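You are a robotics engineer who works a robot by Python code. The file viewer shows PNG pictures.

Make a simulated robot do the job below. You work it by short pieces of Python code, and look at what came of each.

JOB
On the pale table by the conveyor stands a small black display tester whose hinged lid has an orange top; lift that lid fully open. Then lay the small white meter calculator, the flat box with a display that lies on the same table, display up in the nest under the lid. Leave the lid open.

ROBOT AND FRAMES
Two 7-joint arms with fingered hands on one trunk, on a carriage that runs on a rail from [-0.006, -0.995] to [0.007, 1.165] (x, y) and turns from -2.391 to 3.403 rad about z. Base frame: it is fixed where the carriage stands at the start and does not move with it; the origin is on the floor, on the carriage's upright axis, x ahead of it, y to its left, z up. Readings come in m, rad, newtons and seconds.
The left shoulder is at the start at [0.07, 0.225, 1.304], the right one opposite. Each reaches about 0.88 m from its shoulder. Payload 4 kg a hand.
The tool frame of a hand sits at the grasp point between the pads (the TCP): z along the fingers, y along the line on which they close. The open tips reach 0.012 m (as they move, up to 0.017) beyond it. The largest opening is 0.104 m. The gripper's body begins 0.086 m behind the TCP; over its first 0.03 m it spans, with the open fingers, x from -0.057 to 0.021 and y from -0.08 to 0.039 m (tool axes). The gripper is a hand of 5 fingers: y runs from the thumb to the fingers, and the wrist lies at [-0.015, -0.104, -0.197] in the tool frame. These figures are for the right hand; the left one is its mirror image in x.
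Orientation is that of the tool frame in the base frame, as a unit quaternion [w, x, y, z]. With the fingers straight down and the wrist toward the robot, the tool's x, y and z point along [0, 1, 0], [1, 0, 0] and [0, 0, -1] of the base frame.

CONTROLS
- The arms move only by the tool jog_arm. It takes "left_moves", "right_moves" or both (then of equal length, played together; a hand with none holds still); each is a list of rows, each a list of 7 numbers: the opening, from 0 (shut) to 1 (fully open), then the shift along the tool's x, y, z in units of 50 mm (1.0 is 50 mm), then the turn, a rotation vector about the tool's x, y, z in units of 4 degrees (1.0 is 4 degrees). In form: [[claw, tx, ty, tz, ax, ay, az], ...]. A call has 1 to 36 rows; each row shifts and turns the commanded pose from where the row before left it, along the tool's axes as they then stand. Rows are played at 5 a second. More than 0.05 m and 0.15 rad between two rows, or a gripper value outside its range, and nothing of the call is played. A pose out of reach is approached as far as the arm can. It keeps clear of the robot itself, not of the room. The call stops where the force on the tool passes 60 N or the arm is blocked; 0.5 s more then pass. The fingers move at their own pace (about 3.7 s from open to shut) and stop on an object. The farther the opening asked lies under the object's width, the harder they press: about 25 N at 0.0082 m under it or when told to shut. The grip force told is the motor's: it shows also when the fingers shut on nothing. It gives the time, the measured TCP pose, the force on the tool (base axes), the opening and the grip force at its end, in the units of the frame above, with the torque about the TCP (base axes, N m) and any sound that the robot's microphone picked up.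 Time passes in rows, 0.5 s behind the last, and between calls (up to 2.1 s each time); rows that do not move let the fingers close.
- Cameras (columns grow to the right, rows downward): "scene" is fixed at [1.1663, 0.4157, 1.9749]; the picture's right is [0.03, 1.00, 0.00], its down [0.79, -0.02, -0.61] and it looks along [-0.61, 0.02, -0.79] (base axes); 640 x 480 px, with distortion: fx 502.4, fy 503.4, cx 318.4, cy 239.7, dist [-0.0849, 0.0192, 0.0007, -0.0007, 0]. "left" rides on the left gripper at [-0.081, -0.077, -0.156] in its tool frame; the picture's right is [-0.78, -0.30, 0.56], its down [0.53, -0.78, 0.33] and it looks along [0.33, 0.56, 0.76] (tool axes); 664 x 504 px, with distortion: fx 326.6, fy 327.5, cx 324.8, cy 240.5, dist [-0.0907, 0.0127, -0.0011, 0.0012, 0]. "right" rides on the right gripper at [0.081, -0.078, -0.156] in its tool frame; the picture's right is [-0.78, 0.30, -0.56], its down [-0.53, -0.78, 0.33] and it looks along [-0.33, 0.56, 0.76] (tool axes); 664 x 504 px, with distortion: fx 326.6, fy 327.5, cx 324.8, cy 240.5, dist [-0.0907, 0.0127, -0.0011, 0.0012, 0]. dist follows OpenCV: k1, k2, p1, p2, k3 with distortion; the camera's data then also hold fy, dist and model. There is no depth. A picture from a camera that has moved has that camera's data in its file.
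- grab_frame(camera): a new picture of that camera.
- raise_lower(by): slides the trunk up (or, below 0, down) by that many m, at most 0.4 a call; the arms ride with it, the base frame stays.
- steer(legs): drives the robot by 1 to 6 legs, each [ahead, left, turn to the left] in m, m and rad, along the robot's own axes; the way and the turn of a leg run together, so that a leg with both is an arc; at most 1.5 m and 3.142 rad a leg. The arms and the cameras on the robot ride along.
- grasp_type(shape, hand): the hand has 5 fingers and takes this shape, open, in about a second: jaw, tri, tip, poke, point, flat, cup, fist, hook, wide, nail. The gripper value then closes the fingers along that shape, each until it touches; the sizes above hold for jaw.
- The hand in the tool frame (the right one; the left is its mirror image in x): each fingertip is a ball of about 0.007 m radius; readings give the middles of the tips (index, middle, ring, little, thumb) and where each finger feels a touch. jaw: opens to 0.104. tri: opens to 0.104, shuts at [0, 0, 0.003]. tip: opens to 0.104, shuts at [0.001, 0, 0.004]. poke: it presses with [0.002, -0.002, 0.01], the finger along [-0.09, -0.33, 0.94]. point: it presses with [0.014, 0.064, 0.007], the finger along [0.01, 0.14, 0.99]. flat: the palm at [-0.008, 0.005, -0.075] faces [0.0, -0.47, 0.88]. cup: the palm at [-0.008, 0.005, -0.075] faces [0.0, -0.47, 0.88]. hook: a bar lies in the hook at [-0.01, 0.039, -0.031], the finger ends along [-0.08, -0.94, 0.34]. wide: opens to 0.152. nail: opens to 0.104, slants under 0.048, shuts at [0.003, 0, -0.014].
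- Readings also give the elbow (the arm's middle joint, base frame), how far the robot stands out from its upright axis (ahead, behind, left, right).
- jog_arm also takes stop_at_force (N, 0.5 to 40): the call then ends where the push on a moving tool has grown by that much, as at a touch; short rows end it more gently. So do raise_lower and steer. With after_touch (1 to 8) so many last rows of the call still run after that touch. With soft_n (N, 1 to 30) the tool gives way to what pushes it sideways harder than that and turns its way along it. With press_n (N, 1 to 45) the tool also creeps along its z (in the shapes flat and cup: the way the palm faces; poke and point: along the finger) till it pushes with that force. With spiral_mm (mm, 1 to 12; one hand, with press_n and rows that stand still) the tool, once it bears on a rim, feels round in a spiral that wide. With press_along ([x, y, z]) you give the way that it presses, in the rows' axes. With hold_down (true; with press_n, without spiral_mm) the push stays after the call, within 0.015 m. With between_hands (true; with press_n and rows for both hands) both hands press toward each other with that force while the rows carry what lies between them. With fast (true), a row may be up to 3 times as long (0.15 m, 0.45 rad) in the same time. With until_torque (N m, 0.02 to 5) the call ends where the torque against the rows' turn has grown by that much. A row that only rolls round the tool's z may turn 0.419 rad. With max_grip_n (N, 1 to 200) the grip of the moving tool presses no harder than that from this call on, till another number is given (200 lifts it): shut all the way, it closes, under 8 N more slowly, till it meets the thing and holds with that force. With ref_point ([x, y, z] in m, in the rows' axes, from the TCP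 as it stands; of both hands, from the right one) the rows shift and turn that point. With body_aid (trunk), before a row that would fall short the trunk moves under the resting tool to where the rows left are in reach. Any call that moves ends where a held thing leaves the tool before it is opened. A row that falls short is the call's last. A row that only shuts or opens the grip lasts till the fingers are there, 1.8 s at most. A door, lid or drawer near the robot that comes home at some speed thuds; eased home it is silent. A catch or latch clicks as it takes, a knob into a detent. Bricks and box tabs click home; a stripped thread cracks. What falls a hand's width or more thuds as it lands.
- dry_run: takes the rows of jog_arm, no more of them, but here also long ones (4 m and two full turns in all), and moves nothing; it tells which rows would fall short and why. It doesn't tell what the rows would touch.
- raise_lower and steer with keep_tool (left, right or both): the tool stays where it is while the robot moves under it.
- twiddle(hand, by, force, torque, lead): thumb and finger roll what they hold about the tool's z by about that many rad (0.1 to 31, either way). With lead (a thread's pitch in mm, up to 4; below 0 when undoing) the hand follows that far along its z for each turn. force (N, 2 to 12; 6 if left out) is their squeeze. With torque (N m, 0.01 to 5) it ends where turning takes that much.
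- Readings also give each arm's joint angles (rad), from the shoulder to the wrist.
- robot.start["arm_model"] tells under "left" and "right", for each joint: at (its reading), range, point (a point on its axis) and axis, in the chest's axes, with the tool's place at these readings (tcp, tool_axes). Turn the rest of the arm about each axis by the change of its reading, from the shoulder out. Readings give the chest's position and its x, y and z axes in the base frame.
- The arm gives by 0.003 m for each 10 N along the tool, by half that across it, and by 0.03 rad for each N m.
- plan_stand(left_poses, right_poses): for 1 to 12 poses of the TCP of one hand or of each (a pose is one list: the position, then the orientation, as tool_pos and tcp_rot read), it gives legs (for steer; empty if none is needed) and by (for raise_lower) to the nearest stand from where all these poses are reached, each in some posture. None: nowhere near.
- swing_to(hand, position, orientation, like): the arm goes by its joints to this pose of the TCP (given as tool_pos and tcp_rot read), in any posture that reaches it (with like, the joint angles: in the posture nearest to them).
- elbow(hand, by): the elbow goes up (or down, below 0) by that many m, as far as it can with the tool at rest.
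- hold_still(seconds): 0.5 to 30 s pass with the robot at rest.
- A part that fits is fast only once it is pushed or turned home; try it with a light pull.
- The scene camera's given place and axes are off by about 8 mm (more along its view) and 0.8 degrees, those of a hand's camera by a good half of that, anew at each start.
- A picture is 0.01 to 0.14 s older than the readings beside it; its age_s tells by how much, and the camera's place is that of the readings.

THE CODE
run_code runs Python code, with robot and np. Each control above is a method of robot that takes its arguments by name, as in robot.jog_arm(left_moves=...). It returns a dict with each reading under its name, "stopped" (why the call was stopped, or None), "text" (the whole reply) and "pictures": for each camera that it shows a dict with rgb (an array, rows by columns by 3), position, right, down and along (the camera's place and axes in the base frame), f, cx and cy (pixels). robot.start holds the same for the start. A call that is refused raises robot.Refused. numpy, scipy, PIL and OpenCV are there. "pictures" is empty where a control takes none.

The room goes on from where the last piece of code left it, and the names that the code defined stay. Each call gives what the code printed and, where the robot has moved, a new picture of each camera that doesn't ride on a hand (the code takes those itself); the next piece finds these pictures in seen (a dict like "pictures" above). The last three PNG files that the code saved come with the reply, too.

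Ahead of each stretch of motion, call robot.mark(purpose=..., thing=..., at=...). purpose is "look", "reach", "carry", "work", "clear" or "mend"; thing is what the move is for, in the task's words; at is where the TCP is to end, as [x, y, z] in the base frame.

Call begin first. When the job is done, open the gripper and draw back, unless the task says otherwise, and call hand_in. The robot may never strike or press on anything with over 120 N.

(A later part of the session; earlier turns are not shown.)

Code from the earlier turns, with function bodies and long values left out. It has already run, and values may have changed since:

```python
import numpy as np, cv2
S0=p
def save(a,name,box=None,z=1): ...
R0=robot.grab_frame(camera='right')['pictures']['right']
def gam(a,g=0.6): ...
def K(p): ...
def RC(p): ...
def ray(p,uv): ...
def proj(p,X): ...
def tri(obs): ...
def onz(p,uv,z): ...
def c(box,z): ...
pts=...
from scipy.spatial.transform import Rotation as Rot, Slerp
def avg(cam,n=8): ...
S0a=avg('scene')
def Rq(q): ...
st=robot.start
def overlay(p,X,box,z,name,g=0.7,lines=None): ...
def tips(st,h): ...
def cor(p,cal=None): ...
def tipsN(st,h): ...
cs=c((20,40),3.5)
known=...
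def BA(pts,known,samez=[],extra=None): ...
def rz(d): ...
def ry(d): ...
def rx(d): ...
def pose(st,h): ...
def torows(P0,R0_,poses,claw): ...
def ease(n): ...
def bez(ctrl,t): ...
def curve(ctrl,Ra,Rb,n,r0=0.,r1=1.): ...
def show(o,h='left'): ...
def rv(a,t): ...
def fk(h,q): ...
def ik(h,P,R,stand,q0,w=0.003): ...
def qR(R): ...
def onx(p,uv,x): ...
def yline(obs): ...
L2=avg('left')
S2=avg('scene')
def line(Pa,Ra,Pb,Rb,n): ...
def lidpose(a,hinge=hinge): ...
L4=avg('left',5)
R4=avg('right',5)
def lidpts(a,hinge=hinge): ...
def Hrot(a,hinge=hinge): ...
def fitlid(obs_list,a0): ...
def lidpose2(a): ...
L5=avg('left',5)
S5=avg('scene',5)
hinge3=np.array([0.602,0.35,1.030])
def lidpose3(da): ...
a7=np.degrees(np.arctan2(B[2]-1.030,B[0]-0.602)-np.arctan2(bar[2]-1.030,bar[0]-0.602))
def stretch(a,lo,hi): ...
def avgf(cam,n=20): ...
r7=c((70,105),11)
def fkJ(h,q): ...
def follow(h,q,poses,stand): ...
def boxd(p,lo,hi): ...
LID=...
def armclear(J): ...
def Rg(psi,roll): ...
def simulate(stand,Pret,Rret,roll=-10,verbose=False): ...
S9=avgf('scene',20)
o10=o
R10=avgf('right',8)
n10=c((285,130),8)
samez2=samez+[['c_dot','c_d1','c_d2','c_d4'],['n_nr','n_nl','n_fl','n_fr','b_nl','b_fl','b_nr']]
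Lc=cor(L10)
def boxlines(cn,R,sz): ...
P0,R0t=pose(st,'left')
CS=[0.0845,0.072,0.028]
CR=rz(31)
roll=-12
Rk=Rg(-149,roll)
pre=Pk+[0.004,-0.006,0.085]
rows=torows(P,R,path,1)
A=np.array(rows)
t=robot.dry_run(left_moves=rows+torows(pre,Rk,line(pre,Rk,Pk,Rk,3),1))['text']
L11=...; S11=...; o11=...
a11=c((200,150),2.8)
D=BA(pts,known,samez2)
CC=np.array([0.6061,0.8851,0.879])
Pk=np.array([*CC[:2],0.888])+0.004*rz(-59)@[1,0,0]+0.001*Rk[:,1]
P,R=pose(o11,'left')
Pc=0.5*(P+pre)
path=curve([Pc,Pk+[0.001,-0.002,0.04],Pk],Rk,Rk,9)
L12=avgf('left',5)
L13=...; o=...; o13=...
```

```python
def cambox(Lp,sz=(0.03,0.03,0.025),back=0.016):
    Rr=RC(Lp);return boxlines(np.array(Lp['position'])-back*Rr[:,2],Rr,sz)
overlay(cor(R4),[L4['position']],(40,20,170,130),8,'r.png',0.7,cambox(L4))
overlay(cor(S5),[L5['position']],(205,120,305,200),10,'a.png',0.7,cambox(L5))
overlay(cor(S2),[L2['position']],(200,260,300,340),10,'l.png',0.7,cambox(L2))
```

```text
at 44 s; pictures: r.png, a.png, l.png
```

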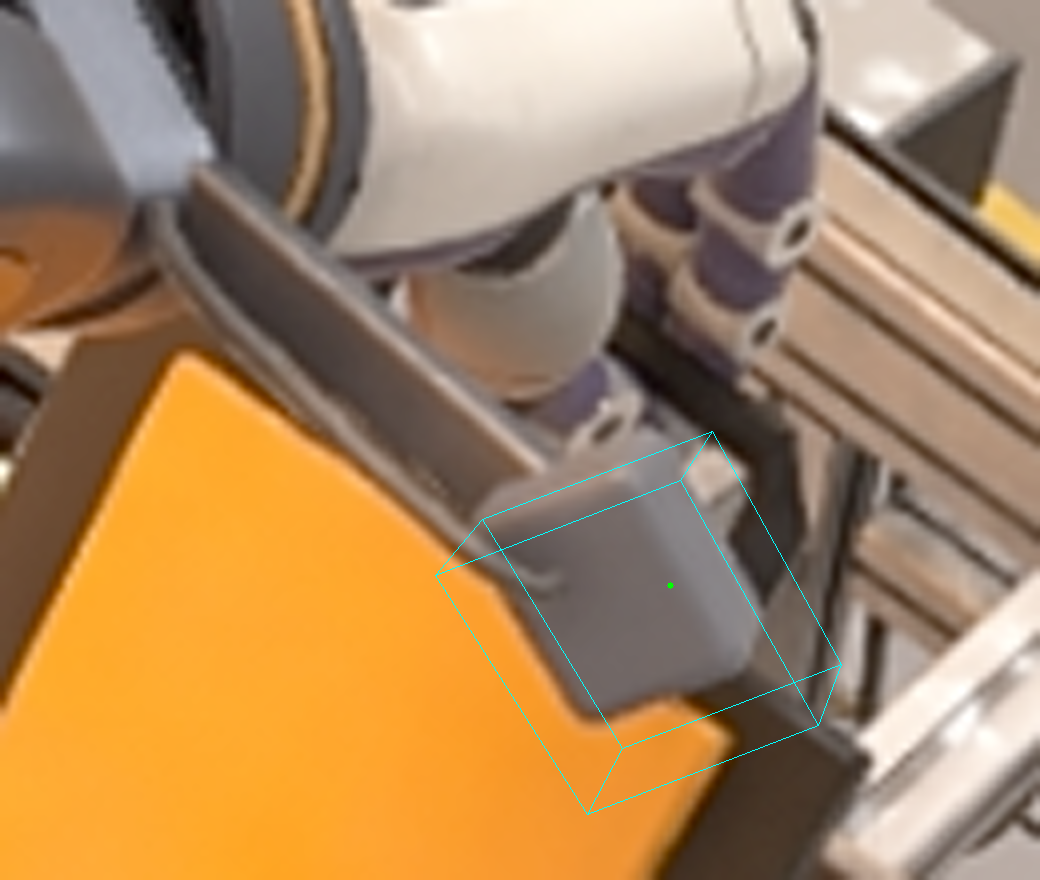

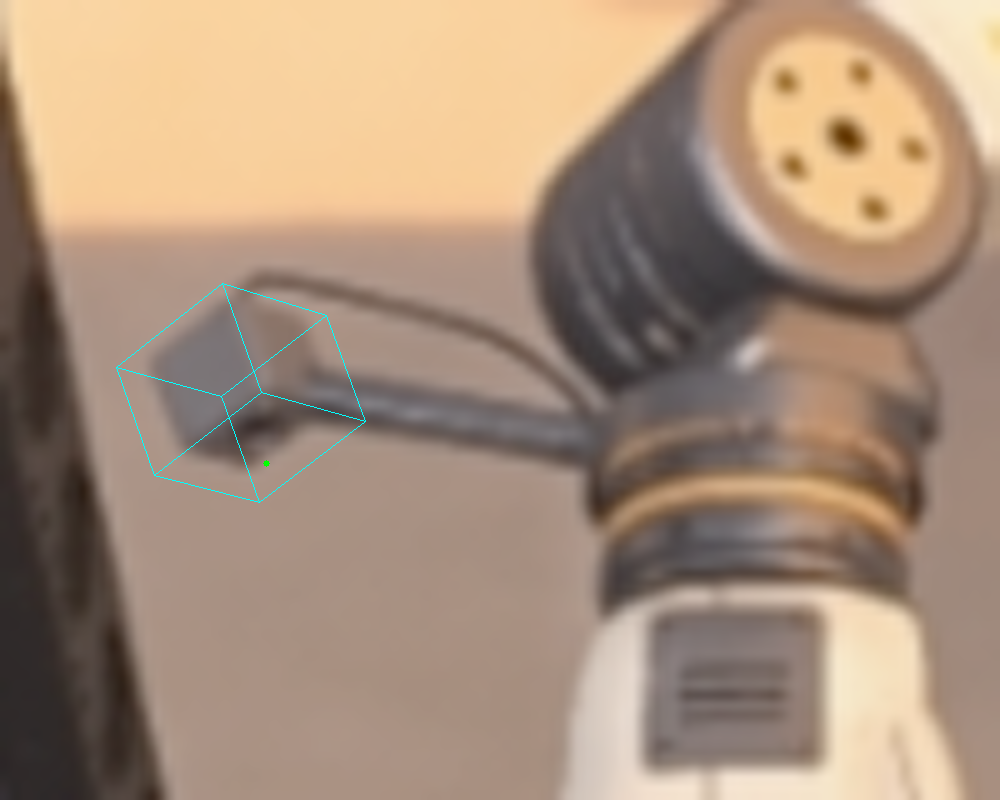

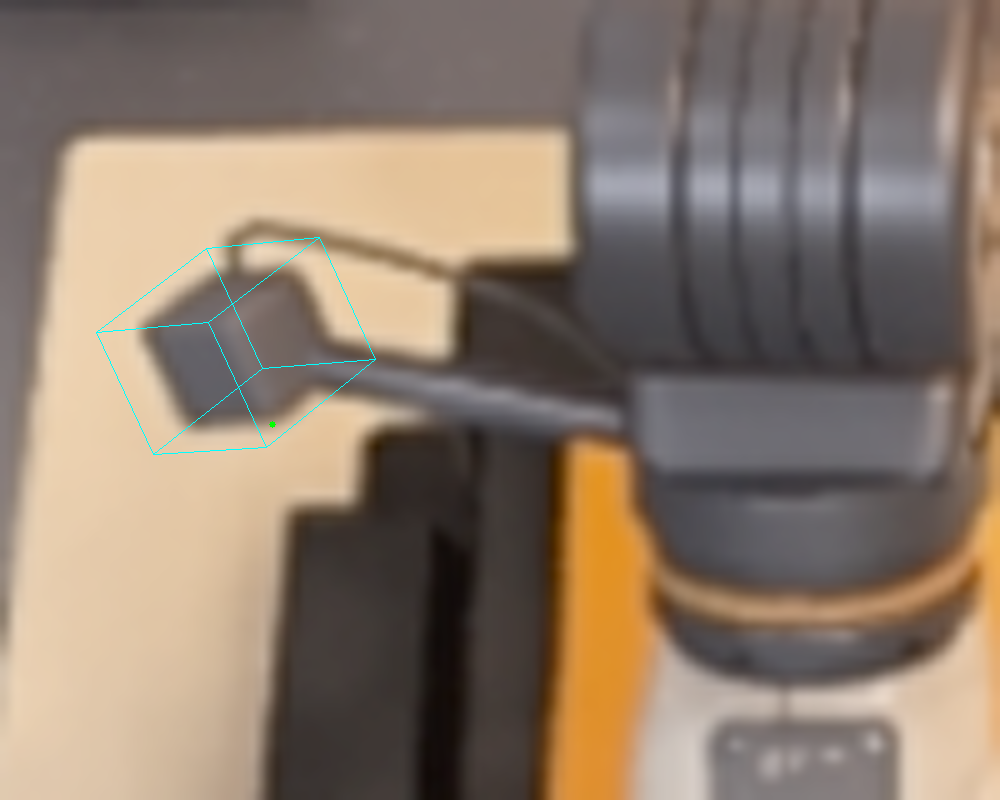

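```python
b11=c((315,240),6.5);a13=c((200,120),3);zt=0.8964
Lc11=cor(L11)
F11={'btn':(427,752),'p1':(651,359),'p2':(673,404),'p3':(696,450),'d1':(392,266),'d2':(531,203),'d3':(752,668),'d4':(594,736)}
F13={'btn':(360,638),'p1':(514,392),'p2':(526,419),'p3':(538,447),'d1':(363,341),'d2':(450,305),'d3':(566,584),'d4':(461,631)}
F12={'btn':(366,657),'p1':(519,407),'p2':(532,434),'p3':(544,463),'d1':(368,355),'d2':(454,319),'d3':(573,602),'d4':(469,649)}
loc=lambda X:rz(-31)@(X-CC)
for k in F11: print(k,loc(onz(Lc11,b11(*F11[k]),zt)),loc(onz(cor(L12),a13(*F12[k]),zt)),loc(onz(cor(L13),a13(*F13[k]),zt)),tri([(Lc11,b11(*F11[k])),(cor(L12),a13(*F12[k]))])[0])
print('top corners',[loc(onz(Lc11,b11(*q),zt)) for q in [(565,120),(866,708),(112,352)]])
print('outline',[loc(onz(Lc11,b11(*q),z)) for q,z in [((610,135),0.893),((900,705),0.893),((890,770),0.866),((400,975),0.866)]])
print('outline13',[loc(onz(cor(L13),a13(*q),z)) for q,z in [((525,300),0.88),((678,630),0.88),((668,660),0.866),((510,725),0.866)]])
```

```text
btn [ 0.0248 -0.0126  0.0174] [ 0.0235 -0.0114  0.0174] [ 0.0198 -0.0113  0.0174] [0.6329 0.8869 0.8954]
p1 [-0.0063  0.0296  0.0174] [-0.0074  0.0306  0.0174] [-0.0108  0.031   0.0174] [0.5858 0.9082 0.8997]
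p2 [-0.0003  0.0296  0.0174] [-0.0014  0.0307  0.0174] [-0.0047  0.031   0.0174] [0.5908 0.9112 0.8994]
p3 [0.0058 0.0296 0.0174] [0.0047 0.0306 0.0174] [0.0013 0.0308 0.0174] [0.5961 0.9143 0.8996]
d1 [-0.0313  0.0059  0.0174] [-0.0329  0.0074  0.0174] [-0.0367  0.0076  0.0174] [0.5761 0.8753 0.8987]
d2 [-0.0309  0.0249  0.0174] [-0.0312  0.0262  0.0174] [-0.0347  0.0267  0.0174] [0.566  0.8907 0.8956]
d3 [0.0304 0.0246 0.0174] [0.0293 0.0255 0.0174] [0.026  0.0257 0.0174] [0.6192 0.9224 0.8988]
d4 [0.0304 0.0056 0.0174] [0.0294 0.0064 0.0174] [0.0259 0.0062 0.0174] [0.6287 0.9058 0.8967]
top corners [array([-0.0391,  0.0332,  0.0174]), array([0.039 , 0.0337, 0.0174]), array([-0.0373, -0.0322,  0.0174])]
outline [array([-0.0361,  0.0374,  0.014 ]), array([0.0396, 0.0372, 0.014 ]), array([ 0.0418,  0.0333, -0.013 ]), array([ 0.042 , -0.0314, -0.013 ])]
outline13 [array([-0.0385,  0.04  ,  0.001 ]), array([0.0363, 0.0386, 0.001 ]), array([ 0.0374,  0.0342, -0.013 ]), array([ 0.0369,  0.002 , -0.013 ])]
at 44 s; pictures: none, as the robot has not moved
```

```python
P13,R13=pose(o13,'left')
Cg=CC+rz(31)@[-0.0046,0.0016,0];Cg[2]=zt   # centre of the top face
Ct=R13.T@(Cg-P13);CRt=R13.T@rz(30.3);print(Ct)
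NC=np.array([0.691,0.3705,0.960])
Rn=rz(89.8)@CRt.T
hov=NC+[0,0,0.032+0.014]-Rn@Ct;print(hov)
ctrl=[P13,P13+[0.05,-0.04,0.05],[0.70,0.78,1.10],[0.72,0.50,1.07],[0.70,0.365,1.08],hov]
path=curve(ctrl,P13,Rn,28,0.08,0.75)
rows=torows(P13,R13,[(p_,r_) for p_,r_ in curve(ctrl,R13,Rn,28,0.08,0.75)],0.6)
```

```text
[-0.0082  0.0025 -0.006 ]
[0.6978 0.3731 0.9985]
Traceback (most recent call last):
  File "code37", line 9, in <module>
    path=curve(ctrl,P13,Rn,28,0.08,0.75)
  File "code7", line 23, in curve
    w=Rot.from_matrix(Ra.T@Rb).as_rotvec();out=[]
      ~~~~~~~~~~~~~~~^^^^^^^^^
ValueError: Expected `matrix` to have shape (3, 3) or (N, 3, 3), got (3,)
at 44 s; pictures: none, as the robot has not moved
```

```python
hov=hov+[0,-0.001,0];ctrl[-1]=hov
path=curve(ctrl,R13,Rn,28,0.08,0.75)
rows=torows(P13,R13,path,0.6);A=np.array(rows);print(np.linalg.norm(A[:,1:4],axis=1).max(),np.radians(4*np.linalg.norm(A[:,4:],axis=1).max()))
g=np.array([[x_,y_,z_] for x_ in np.linspace(-.044,.044,7) for y_ in np.linspace(-.037,.037,7) for z_ in (0,-0.032)])@CRt.T+Ct
handp=np.array([[x_,y_,z_] for x_ in (-0.022,0.02) for y_ in (-0.062,0.066) for z_ in (0.01,-0.03)]+[[x_,y_,z_] for x_ in (-0.024,0.058) for y_ in (-0.07,-0.02,0.04) for z_ in (-0.09,-0.12)]+[[-0.106,-0.085,-0.165],[-0.09,-0.066,-0.175]])
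OB={'lamp':([0.503,0.874,0.928],[0.554,1.0,0.955]),'pouch':([0.64,0.58,0.86],[0.8,0.78,0.915]),'cable':([0.57,0.43,0.9],[0.635,0.52,1.02]),'nest':([0.64,0.313,0.87],[0.742,0.427,0.961]),'wall':([0.79,0.29,0.87],[0.805,0.53,0.972]),'side':([0.63,0.24,0.87],[0.742,0.272,1.027]),'lid':LID[0],'blk':LID[2]}
mins={k:min(boxd(np.vstack([g,handp])@R_.T+P_,*b).min() for P_,R_ in path) for k,b in OB.items()};print(mins)
print(np.array([p_ for p_,_ in path]))
t=robot.dry_run(left_moves=rows+torows(hov,Rn,[(hov-[0,0,0.025],Rn)],0.6))['text'];print(t)
if t.startswith('every') and min(mins.values())>0.008:
    robot.mark(purpose='carry',thing='white meter calculator',at=(hov-[0,0,0.02]).tolist())
    o=robot.jog_arm(left_moves=rows);show(o);o14=o;print(o.get('left_touch'))
    L14=avgf('left',10);S14=avgf('scene',15)
    P,R=pose(o,'left')
    NL=[np.array([D[k] for k in ('n_nr','n_nl','n_fl','n_fr','n_nr')])]
    CB=boxlines(P+R@Ct-[0,0,0.017],R@CRt,[0.086,0.073,0.028])
    overlay(cor(L14),None,(200,120,560,480),3,'l.png',0.6,CB+NL)
    overlay(cor(S14),None,(235,300,355,400),9,'a.png',0.6,CB+NL)
```

```text
0.6877352251129752 0.08677003792519235
{'lamp': np.float64(0.012845143462846804), 'pouch': np.float64(0.01485476795711502), 'cable': np.float64(0.02247402879285254), 'nest': np.float64(0.013000000000000012), 'wall': np.float64(0.061878966360385486), 'side': np.float64(0.03373205323682965), 'lid': np.float64(0.027608129957808654), 'blk': np.float64(0.026445333253917284)}
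[[0.6082 0.8787 0.8901]
 [0.6116 0.8759 0.8938]
 [0.6168 0.8713 0.9004]
 [0.6234 0.8648 0.9098]
 [0.6309 0.8562 0.9219]
 [0.6391 0.845  0.9363]
 [0.6475 0.8309 0.9523]
 [0.6559 0.8134 0.9691]
 [0.664  0.7924 0.9859]
 [0.6716 0.7681 1.0019]
 [0.6786 0.7407 1.0165]
 [0.6847 0.7108 1.0293]
 [0.69   0.679  1.0401]
 [0.6945 0.646  1.0487]
 [0.698  0.6125 1.0552]
 [0.7007 0.5789 1.0597]
 [0.7027 0.546  1.0622]
 [0.7038 0.5142 1.0629]
 [0.7043 0.4841 1.0619]
 [0.7042 0.4561 1.0591]
 [0.7036 0.4309 1.0544]
 [0.7025 0.409  1.0477]
 [0.7011 0.3913 1.0386]
 [0.6997 0.3793 1.0273]
 [0.6986 0.3735 1.0156]
 [0.698  0.372  1.0062]
 [0.6978 0.372  1.0004]
 [0.6978 0.3721 0.9985]]
every row is in reach
left fingertips at the last pose, as now bent (base frame): [[0.688, 0.326, 0.968], [0.706, 0.326, 0.966], [0.735, 0.38, 1.028], [0.747, 0.381, 1.031], [0.696, 0.421, 0.968]]
{'stopped': None, 'time': 49.8, 'left_tool_pos': [0.698, 0.3732, 0.9966], 'left_tcp_rot': [-0.003, 0.994, 0.002, -0.106], 'left_contact_force': [0.1, 0.2, -1.3], 'left_torque': [0.03, 0.0, -0.03], 'left_gripper_width': 0.0859, 'left_gripper_force': 15.9, 'left_joint angles': [1.283, 0.744, -1.351, 0.812, 1.991, -1.068, -0.749], 'left_elbow': [0.5481, 0.7205, 1.2334], 'chest position': [0.0044, 0.6904, 1.3025]}
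[[-0.0085, 0.0422, 0.0021], [0.0093, 0.0436, 0.0044], None, None, [-0.0007, -0.0421, -0.0025]]
at 50 s; pictures: scene, l.png, a.png
```

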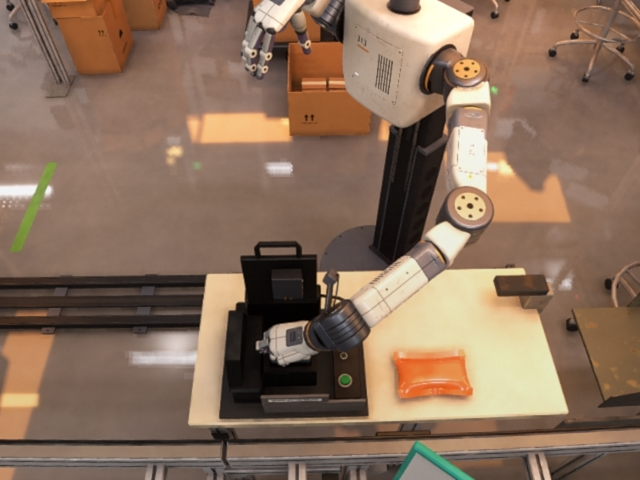

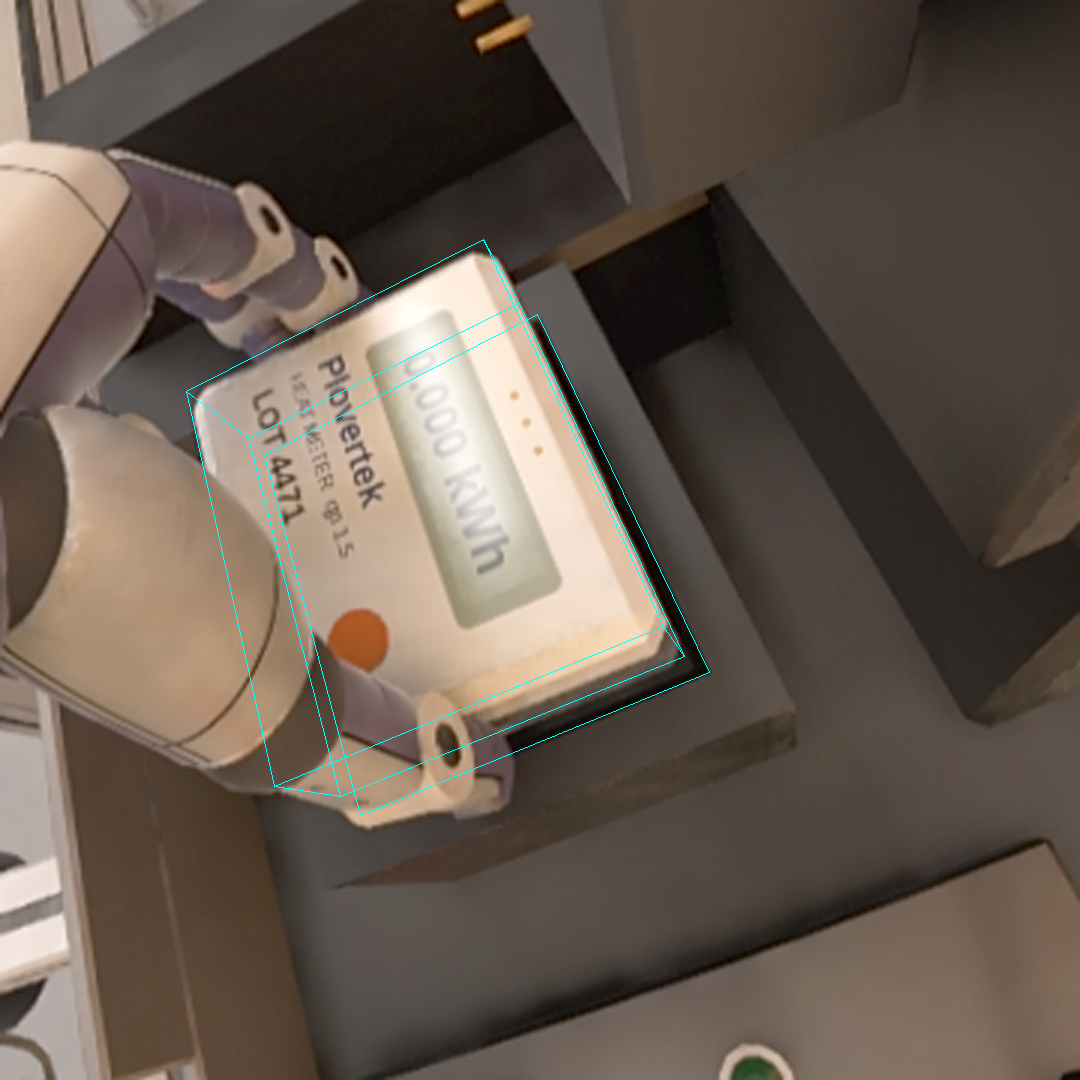

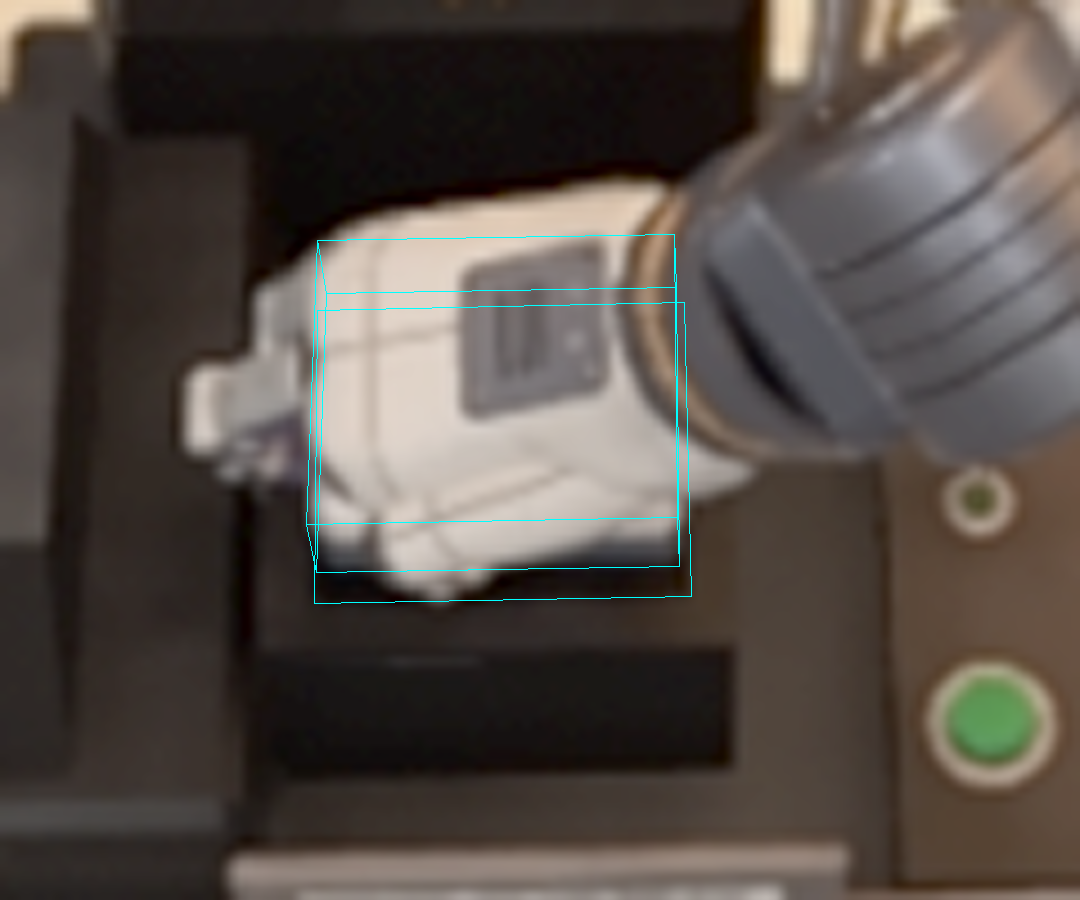

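```python
Q=dict(cor(L14));Q['rgb']=stretch(L14['f32'],0,90)
overlay(Q,None,(360,290,480,390),9,'l.png',0.8)
Q=dict(cor(S14));Q['rgb']=stretch(S14['f32'],0,70)
overlay(Q,None,(258,348,322,378),16,'a.png',0.8)
print(P+R@Ct,np.degrees(Rot.from_matrix(R@CRt).as_rotvec()))
```

```text
[0.6913 0.3706 1.0041] [ 0.4171  0.1188 89.4145]
at 50 s; pictures: l.png, a.png
```

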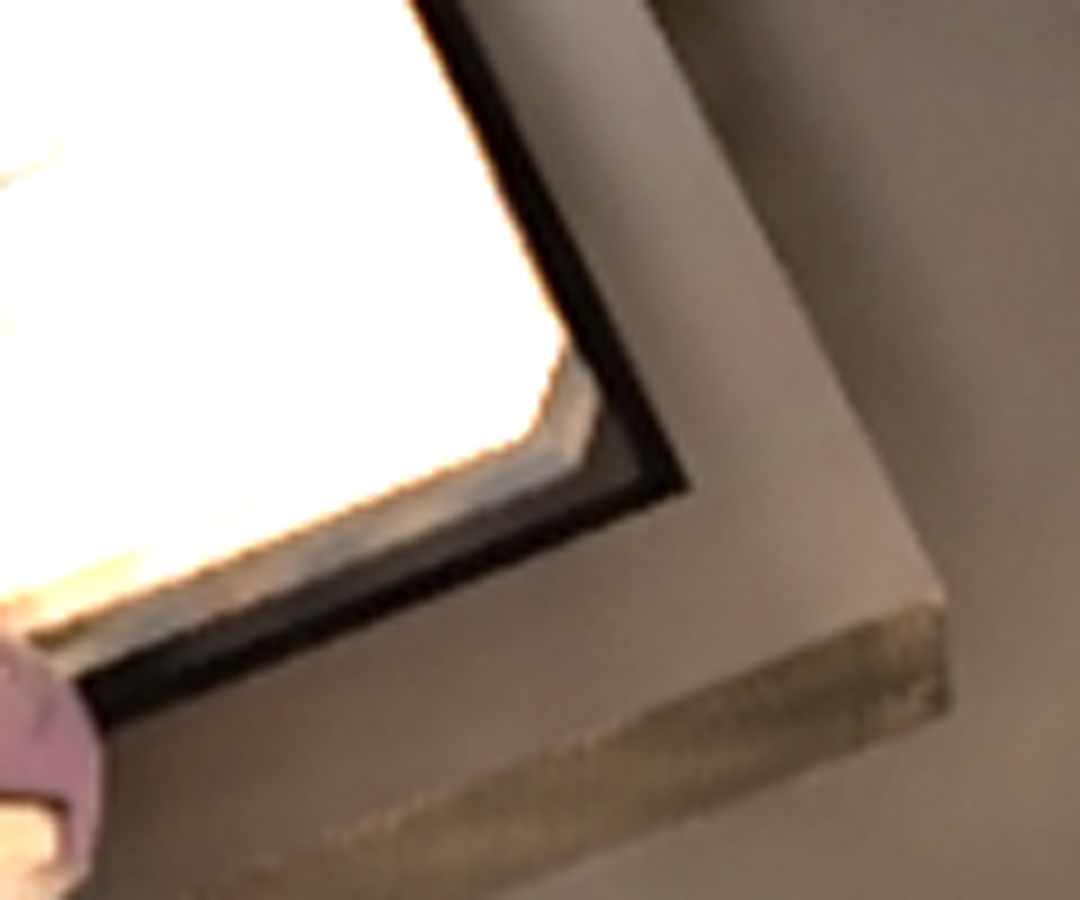

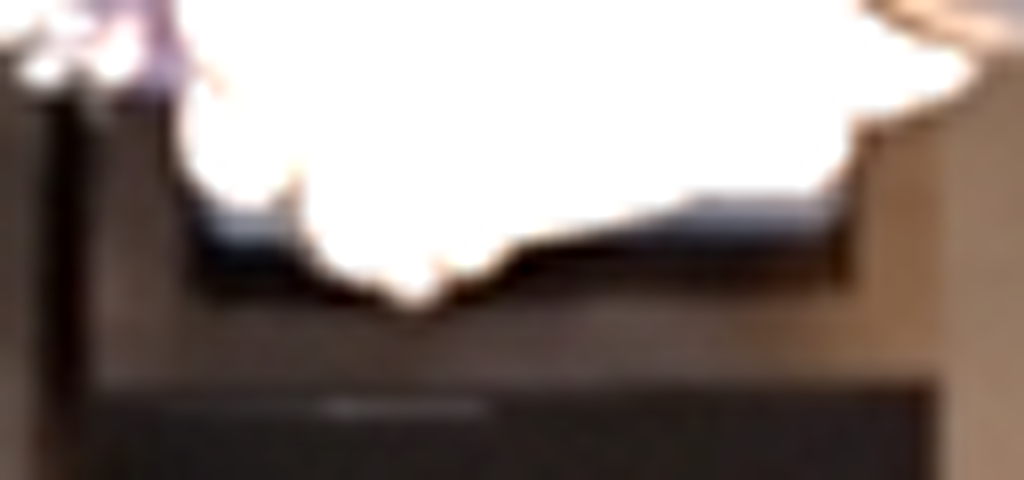

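```python
z14=c((360,290),9);s14=c((258,348),16);Lq=cor(L14);Sq=cor(S14)
print('pocket',[onz(Lq,z14(*q),0.96) for q in [(692,490),(110,730),(463,0)]],onz(Lq,a13(540,315),0.96))
print('calc bottom',[onz(Lq,z14(*q),0.974) for q in [(580,465),(80,680),(603,400)]])
print('calc side',[onz(Lq,z14(*q),0.988) for q in [(568,335),(412,0)]],onz(Lq,a13(512,275),0.988))
print('scene pocket',[onz(Sq,s14(*q),0.96) for q in [(188,303),(860,290)]],'calc',[onx(Sq,s14(*q),0.727) for q in [(205,246),(832,232)]],[onx(Sq,s14(*q),0.724) for q in [(185,150),(850,150)]])
```

```text
pocket [array([0.6521, 0.4163, 0.96  ]), array([0.6941, 0.4161, 0.96  ]), array([0.6516, 0.3795, 0.96  ])] [0.6512 0.3253 0.96  ]
calc bottom [array([0.6575, 0.4148, 0.974 ]), array([0.6918, 0.415 , 0.974 ]), array([0.6545, 0.4117, 0.974 ])]
calc side [array([0.6544, 0.4105, 0.988 ]), array([0.6542, 0.388 , 0.988 ])] [0.6526 0.3303 0.988 ]
scene pocket [array([0.7293, 0.3256, 0.96  ]), array([0.7299, 0.4159, 0.96  ])] calc [array([0.727 , 0.3288, 0.9734]), array([0.727 , 0.4123, 0.9727])] [array([0.724 , 0.328 , 0.9973]), array([0.724, 0.415, 0.992])]
at 50 s; pictures: none, as the robot has not moved
```

```python
P,R=pose(o14,'left')
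dz=np.cumsum([0.003,0.004,0.003,0.002]+[0.0013]*10)
path=[(P+np.array([0.0002,-0.0008,0])*min(1,(i+1)/2)-[0,0,d_],R) for i,d_ in enumerate(dz)]
o=robot.jog_arm(left_moves=torows(P,R,path,0.6),stop_at_force=3.5);show(o);o15=o;print(o.get('left_touch'));print([(k,o[k]) for k in o if k not in st])
L15=avgf('left',8);S15=avgf('scene',10)
overlay(cor(L15),None,(200,120,560,480),3,'l.png',0.55)
overlay(cor(S15),None,(235,300,355,400),9,'a.png',0.55)
```

```text
{'stopped': "stopped in row 13 (left hand): the force on the tool changed by as much as was asked; the commanded pose now lies on the row's line, as far along as the tool got", 'time': 53.0, 'left_tool_pos': [0.699, 0.372, 0.9764], 'left_tcp_rot': [-0.001, 0.994, 0.003, -0.105], 'left_contact_force': [0.7, -0.6, 0.7], 'left_torque': [-0.01, 0.04, 0.03], 'left_gripper_width': 0.0859, 'left_gripper_force': 15.9, 'left_joint angles': [1.243, 0.719, -1.332, 0.768, 1.995, -1.049, -0.791], 'left_elbow': [0.547, 0.716, 1.2223], 'chest position': [0.0041, 0.6905, 1.3025]}
[[-0.0081, 0.0421, 0.0018], [0.0092, 0.0441, 0.0038], None, None, [-0.0001, -0.0421, -0.003]]
[('left_touch', [[-0.0081, 0.0421, 0.0018], [0.0092, 0.0441, 0.0038], None, None, [-0.0001, -0.0421, -0.003]]), ("left joints allow a turn about the tool's z of", [0.175, -2.269]), ('stopped in row 13 (left hand)', "the force on the tool changed by as much as was asked; the commanded pose now lies on the row's line, as far along as the tool got")]
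at 53 s; pictures: scene, l.png, a.png
```

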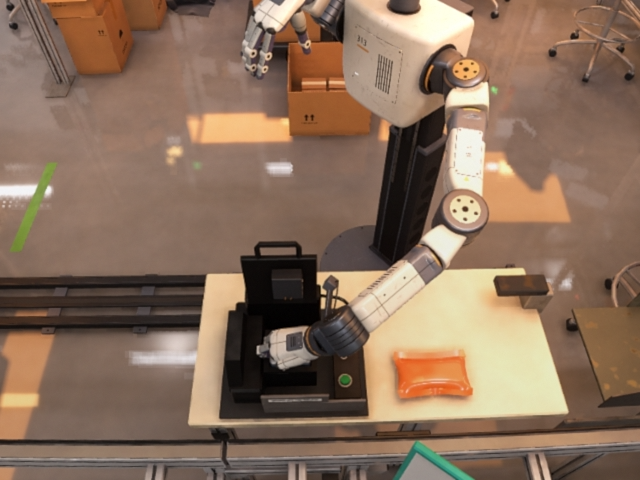

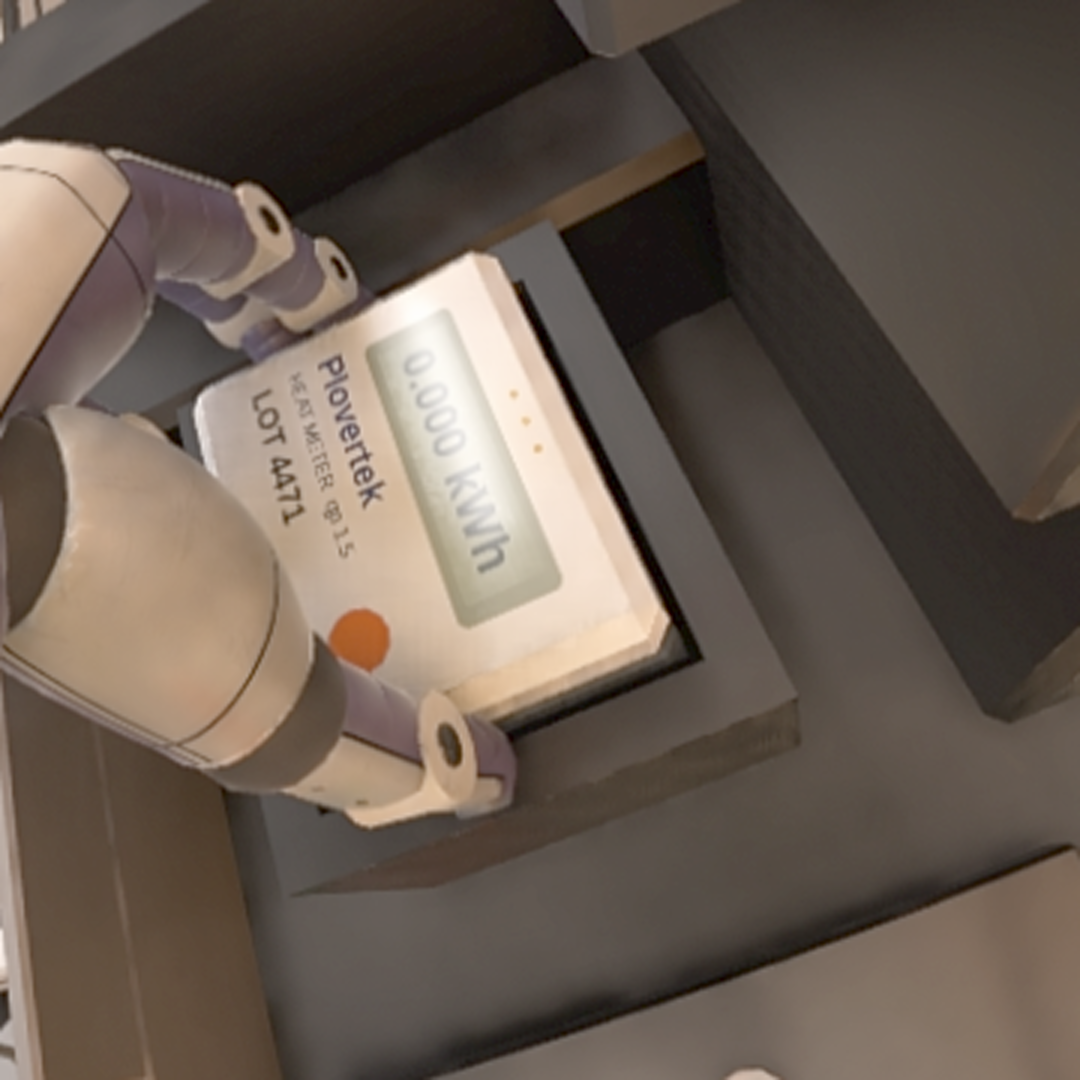

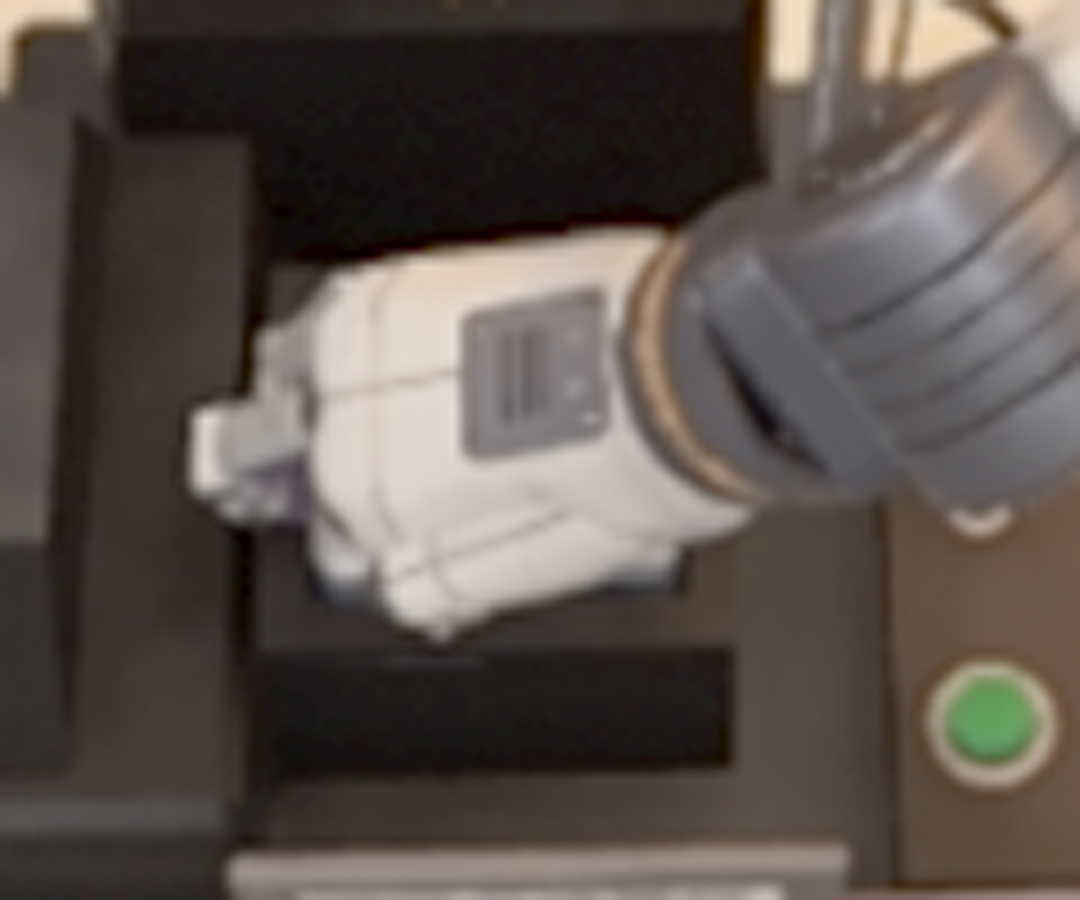

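```python
P,R=pose(o15,'left');end=np.array([0.66,0.62,1.13])
path=curve([P,P+[0.003,0,0.09],[0.725,0.38,1.08],[0.71,0.52,1.10],end],R,R,16)
rows=[[1,0,0,0,0,0,0]]+torows(P,R,path,1);A=np.array(rows);print(np.linalg.norm(A[:,1:4],axis=1).max())
mins={k:round(min(boxd(handp@R_.T+P_,*b).min() for P_,R_ in path),3) for k,b in OB.items()};print(mins)
tp=np.array([[-0.0083,0.0557,0.0039],[0.0087,0.0588,0.0043],[0,-0.06,0.002]])
cm=min(boxd(tp@R_.T+P_,[0.654,0.327,0.95],[0.728,0.414,0.985]).min() for P_,R_ in path);print(cm)
t=robot.dry_run(left_moves=rows)['text'];print(t)
if t.startswith('every') and mins['lid']>0.015 and mins['blk']>0.015 and cm>0.009:
    robot.mark(purpose='clear',thing='white meter calculator',at=end.tolist())
    o=robot.jog_arm(left_moves=rows);show(o);print([(k,o[k]) for k in o if k not in st])
    L16=avgf('left',8);S16=avgf('scene',12)
    overlay(cor(L16),None,(250,100,530,380),3.6,'l.png',0.6)
    overlay(cor(S16),lidpts(a7,hinge3),(200,210,400,420),5,'a.png',0.55,[Hrot(a7,hinge3)])
    df=np.abs(S16['f32']-S9['f32']).mean(2);save(np.clip(df*5,0,255).astype(np.uint8),'r.png',(170,220,590,440),2.4)
```

```text
0.6522444582051701
{'lamp': np.float64(0.269), 'pouch': np.float64(0.154), 'cable': np.float64(0.04), 'nest': np.float64(0.008), 'wall': np.float64(0.072), 'side': np.float64(0.034), 'lid': np.float64(0.029), 'blk': np.float64(0.033)}
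0.010740604565266432
every row is in reach
left fingertips at the last pose, as now bent (base frame): [[0.65, 0.573, 1.126], [0.666, 0.573, 1.124], [0.696, 0.624, 1.188], [0.709, 0.626, 1.191], [0.657, 0.668, 1.126]]
{'stopped': None, 'time': 58.8, 'left_tool_pos': [0.6572, 0.6202, 1.1295], 'left_tcp_rot': [-0.001, 0.994, 0.003, -0.105], 'left_contact_force': [-0.5, 0.2, 0.6], 'left_torque': [0.0, -0.01, -0.05], 'left_gripper_width': 0.0962, 'left_gripper_force': 0.1, 'left_joint angles': [1.281, 1.527, -1.222, 1.578, 2.105, -1.229, -0.644], 'left_elbow': [0.5066, 0.9685, 1.3001], 'chest position': [0.0041, 0.6906, 1.303]}
[("left joints allow a turn about the tool's z of", [1.222, -3.665])]
at 59 s; pictures: scene, l.png, a.png, r.png
```

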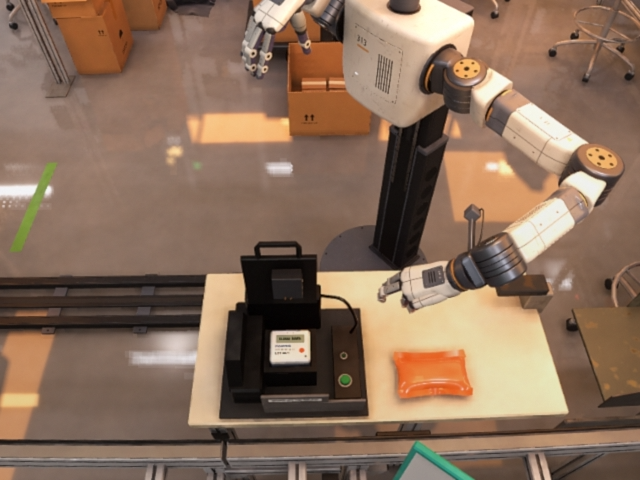

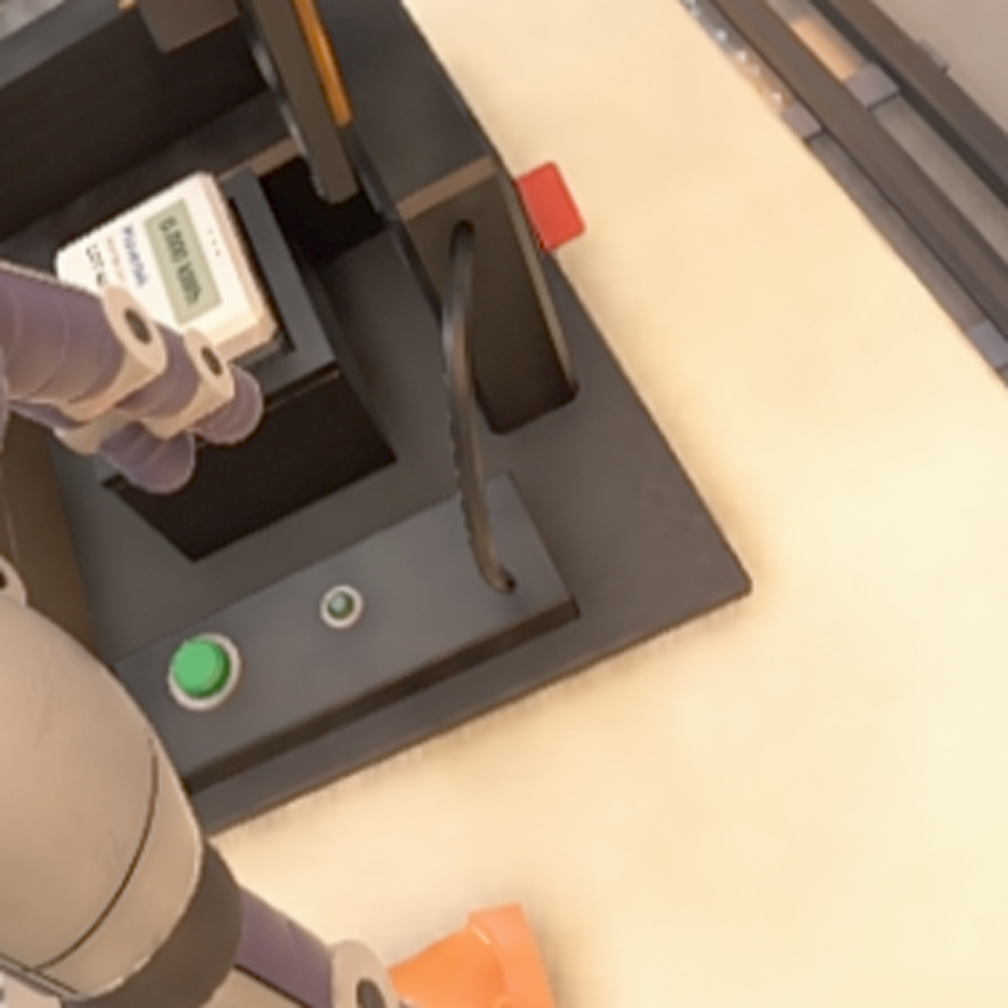

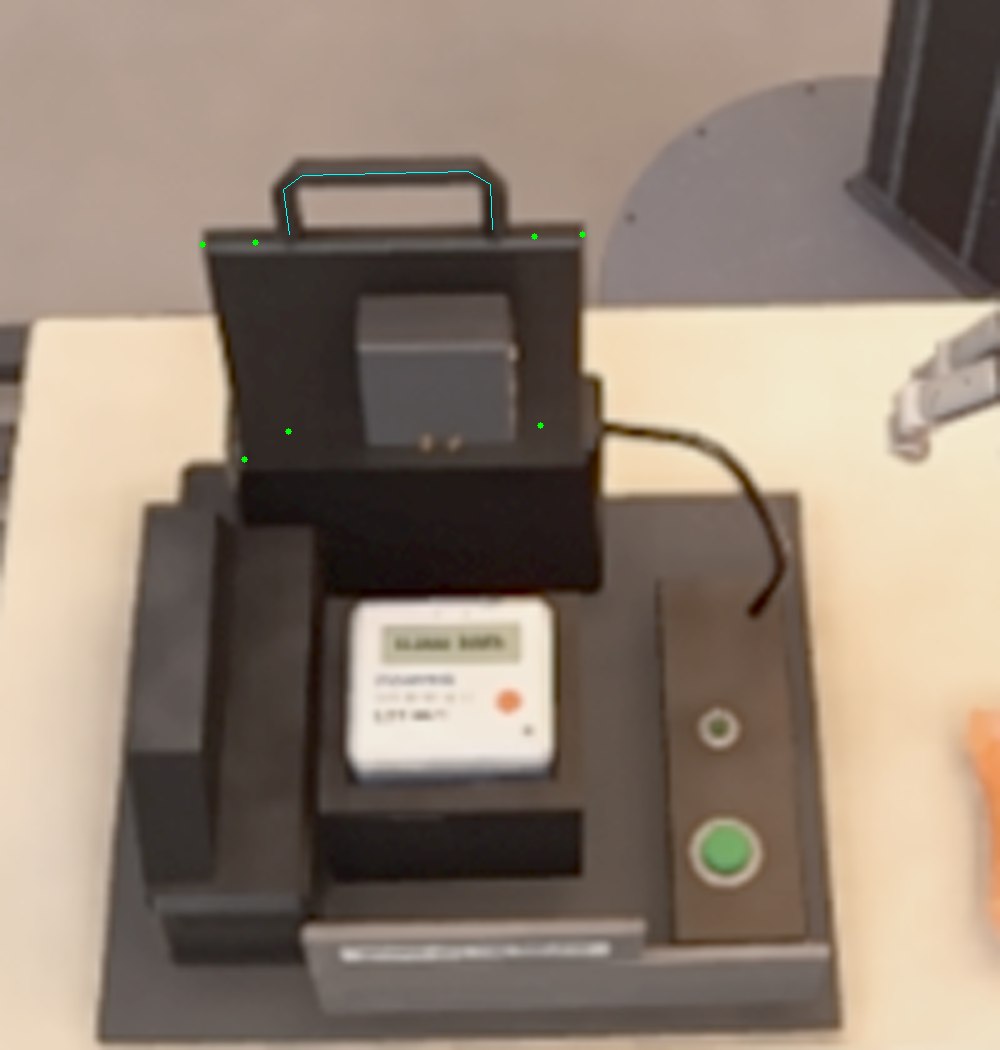

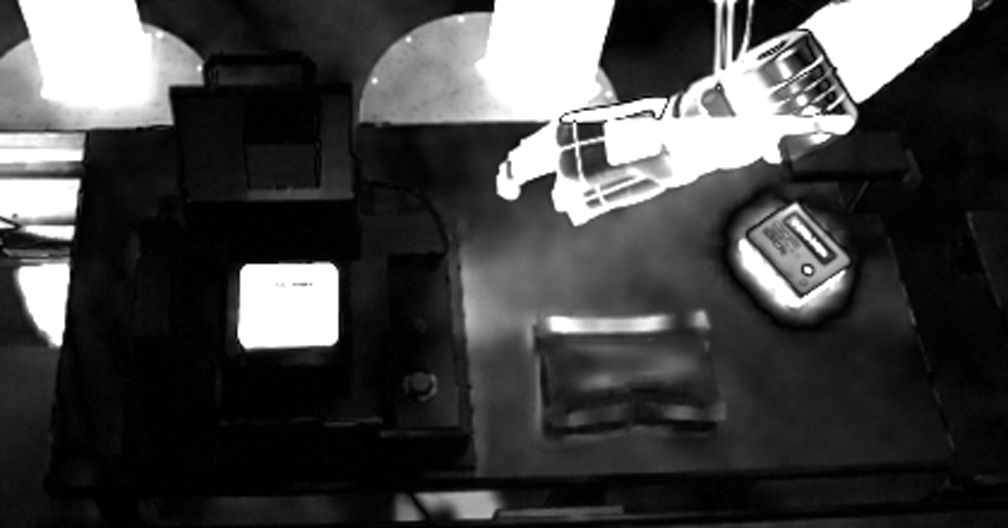

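```python
l16=c((250,100),3.6);s16=c((200,210),5)
for a,b in [((143,224),(381,665)),((182,199),(382,626)),((222,304),(520,623)),((180,327),(521,662))]:
    print(tri([(cor(L16),l16(*a)),(cor(S16),s16(*b))]))
R16=avgf('right',5)
save(np.hstack([gam(p['rgb'],0.7)[110:290,0:220] for p in (R10,R16)]),'r.png',None,2.6)
save(np.hstack([p['rgb'][335:410,380:485] for p in (S0a,S9,S11,S16)]),'a.png',None,3)
```

```text
(array([0.6861, 0.3408, 0.9846]), [array([ 0.2, -0.5]), array([0.2, 0.3])])
(array([0.6678, 0.3408, 0.9857]), [array([ 0.1, -0.3]), array([0.1, 0.2])])
(array([0.6678, 0.4009, 0.9856]), [array([ 0.1, -0.2]), array([0.1, 0.1])])
(array([0.6858, 0.4008, 0.9851]), [array([-0. ,  0.1]), array([-0., -0.])])
at 61 s; pictures: r.png, a.png
```

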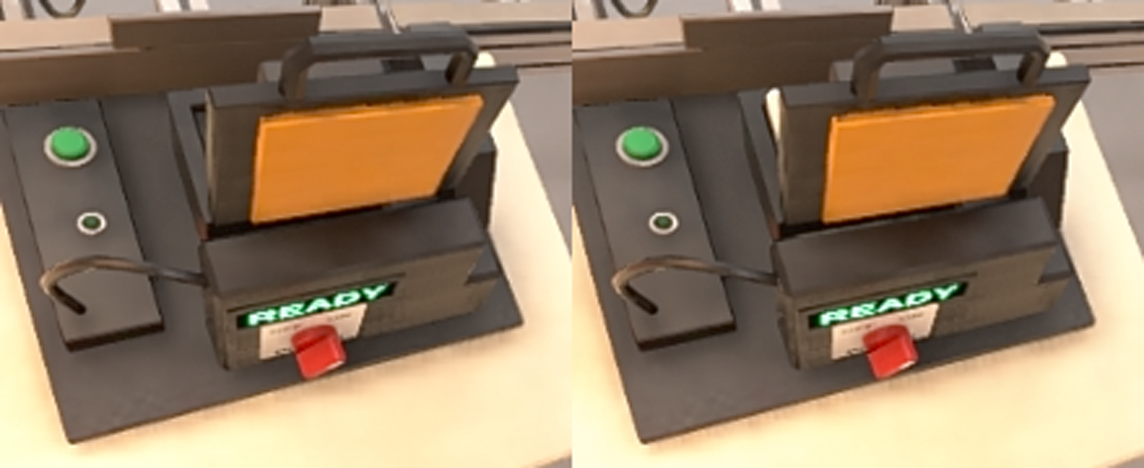

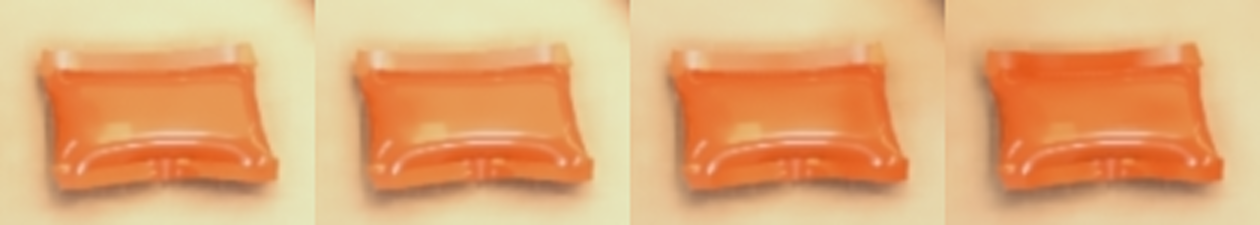

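Request:
hand_in()

```text
Handed in.
```

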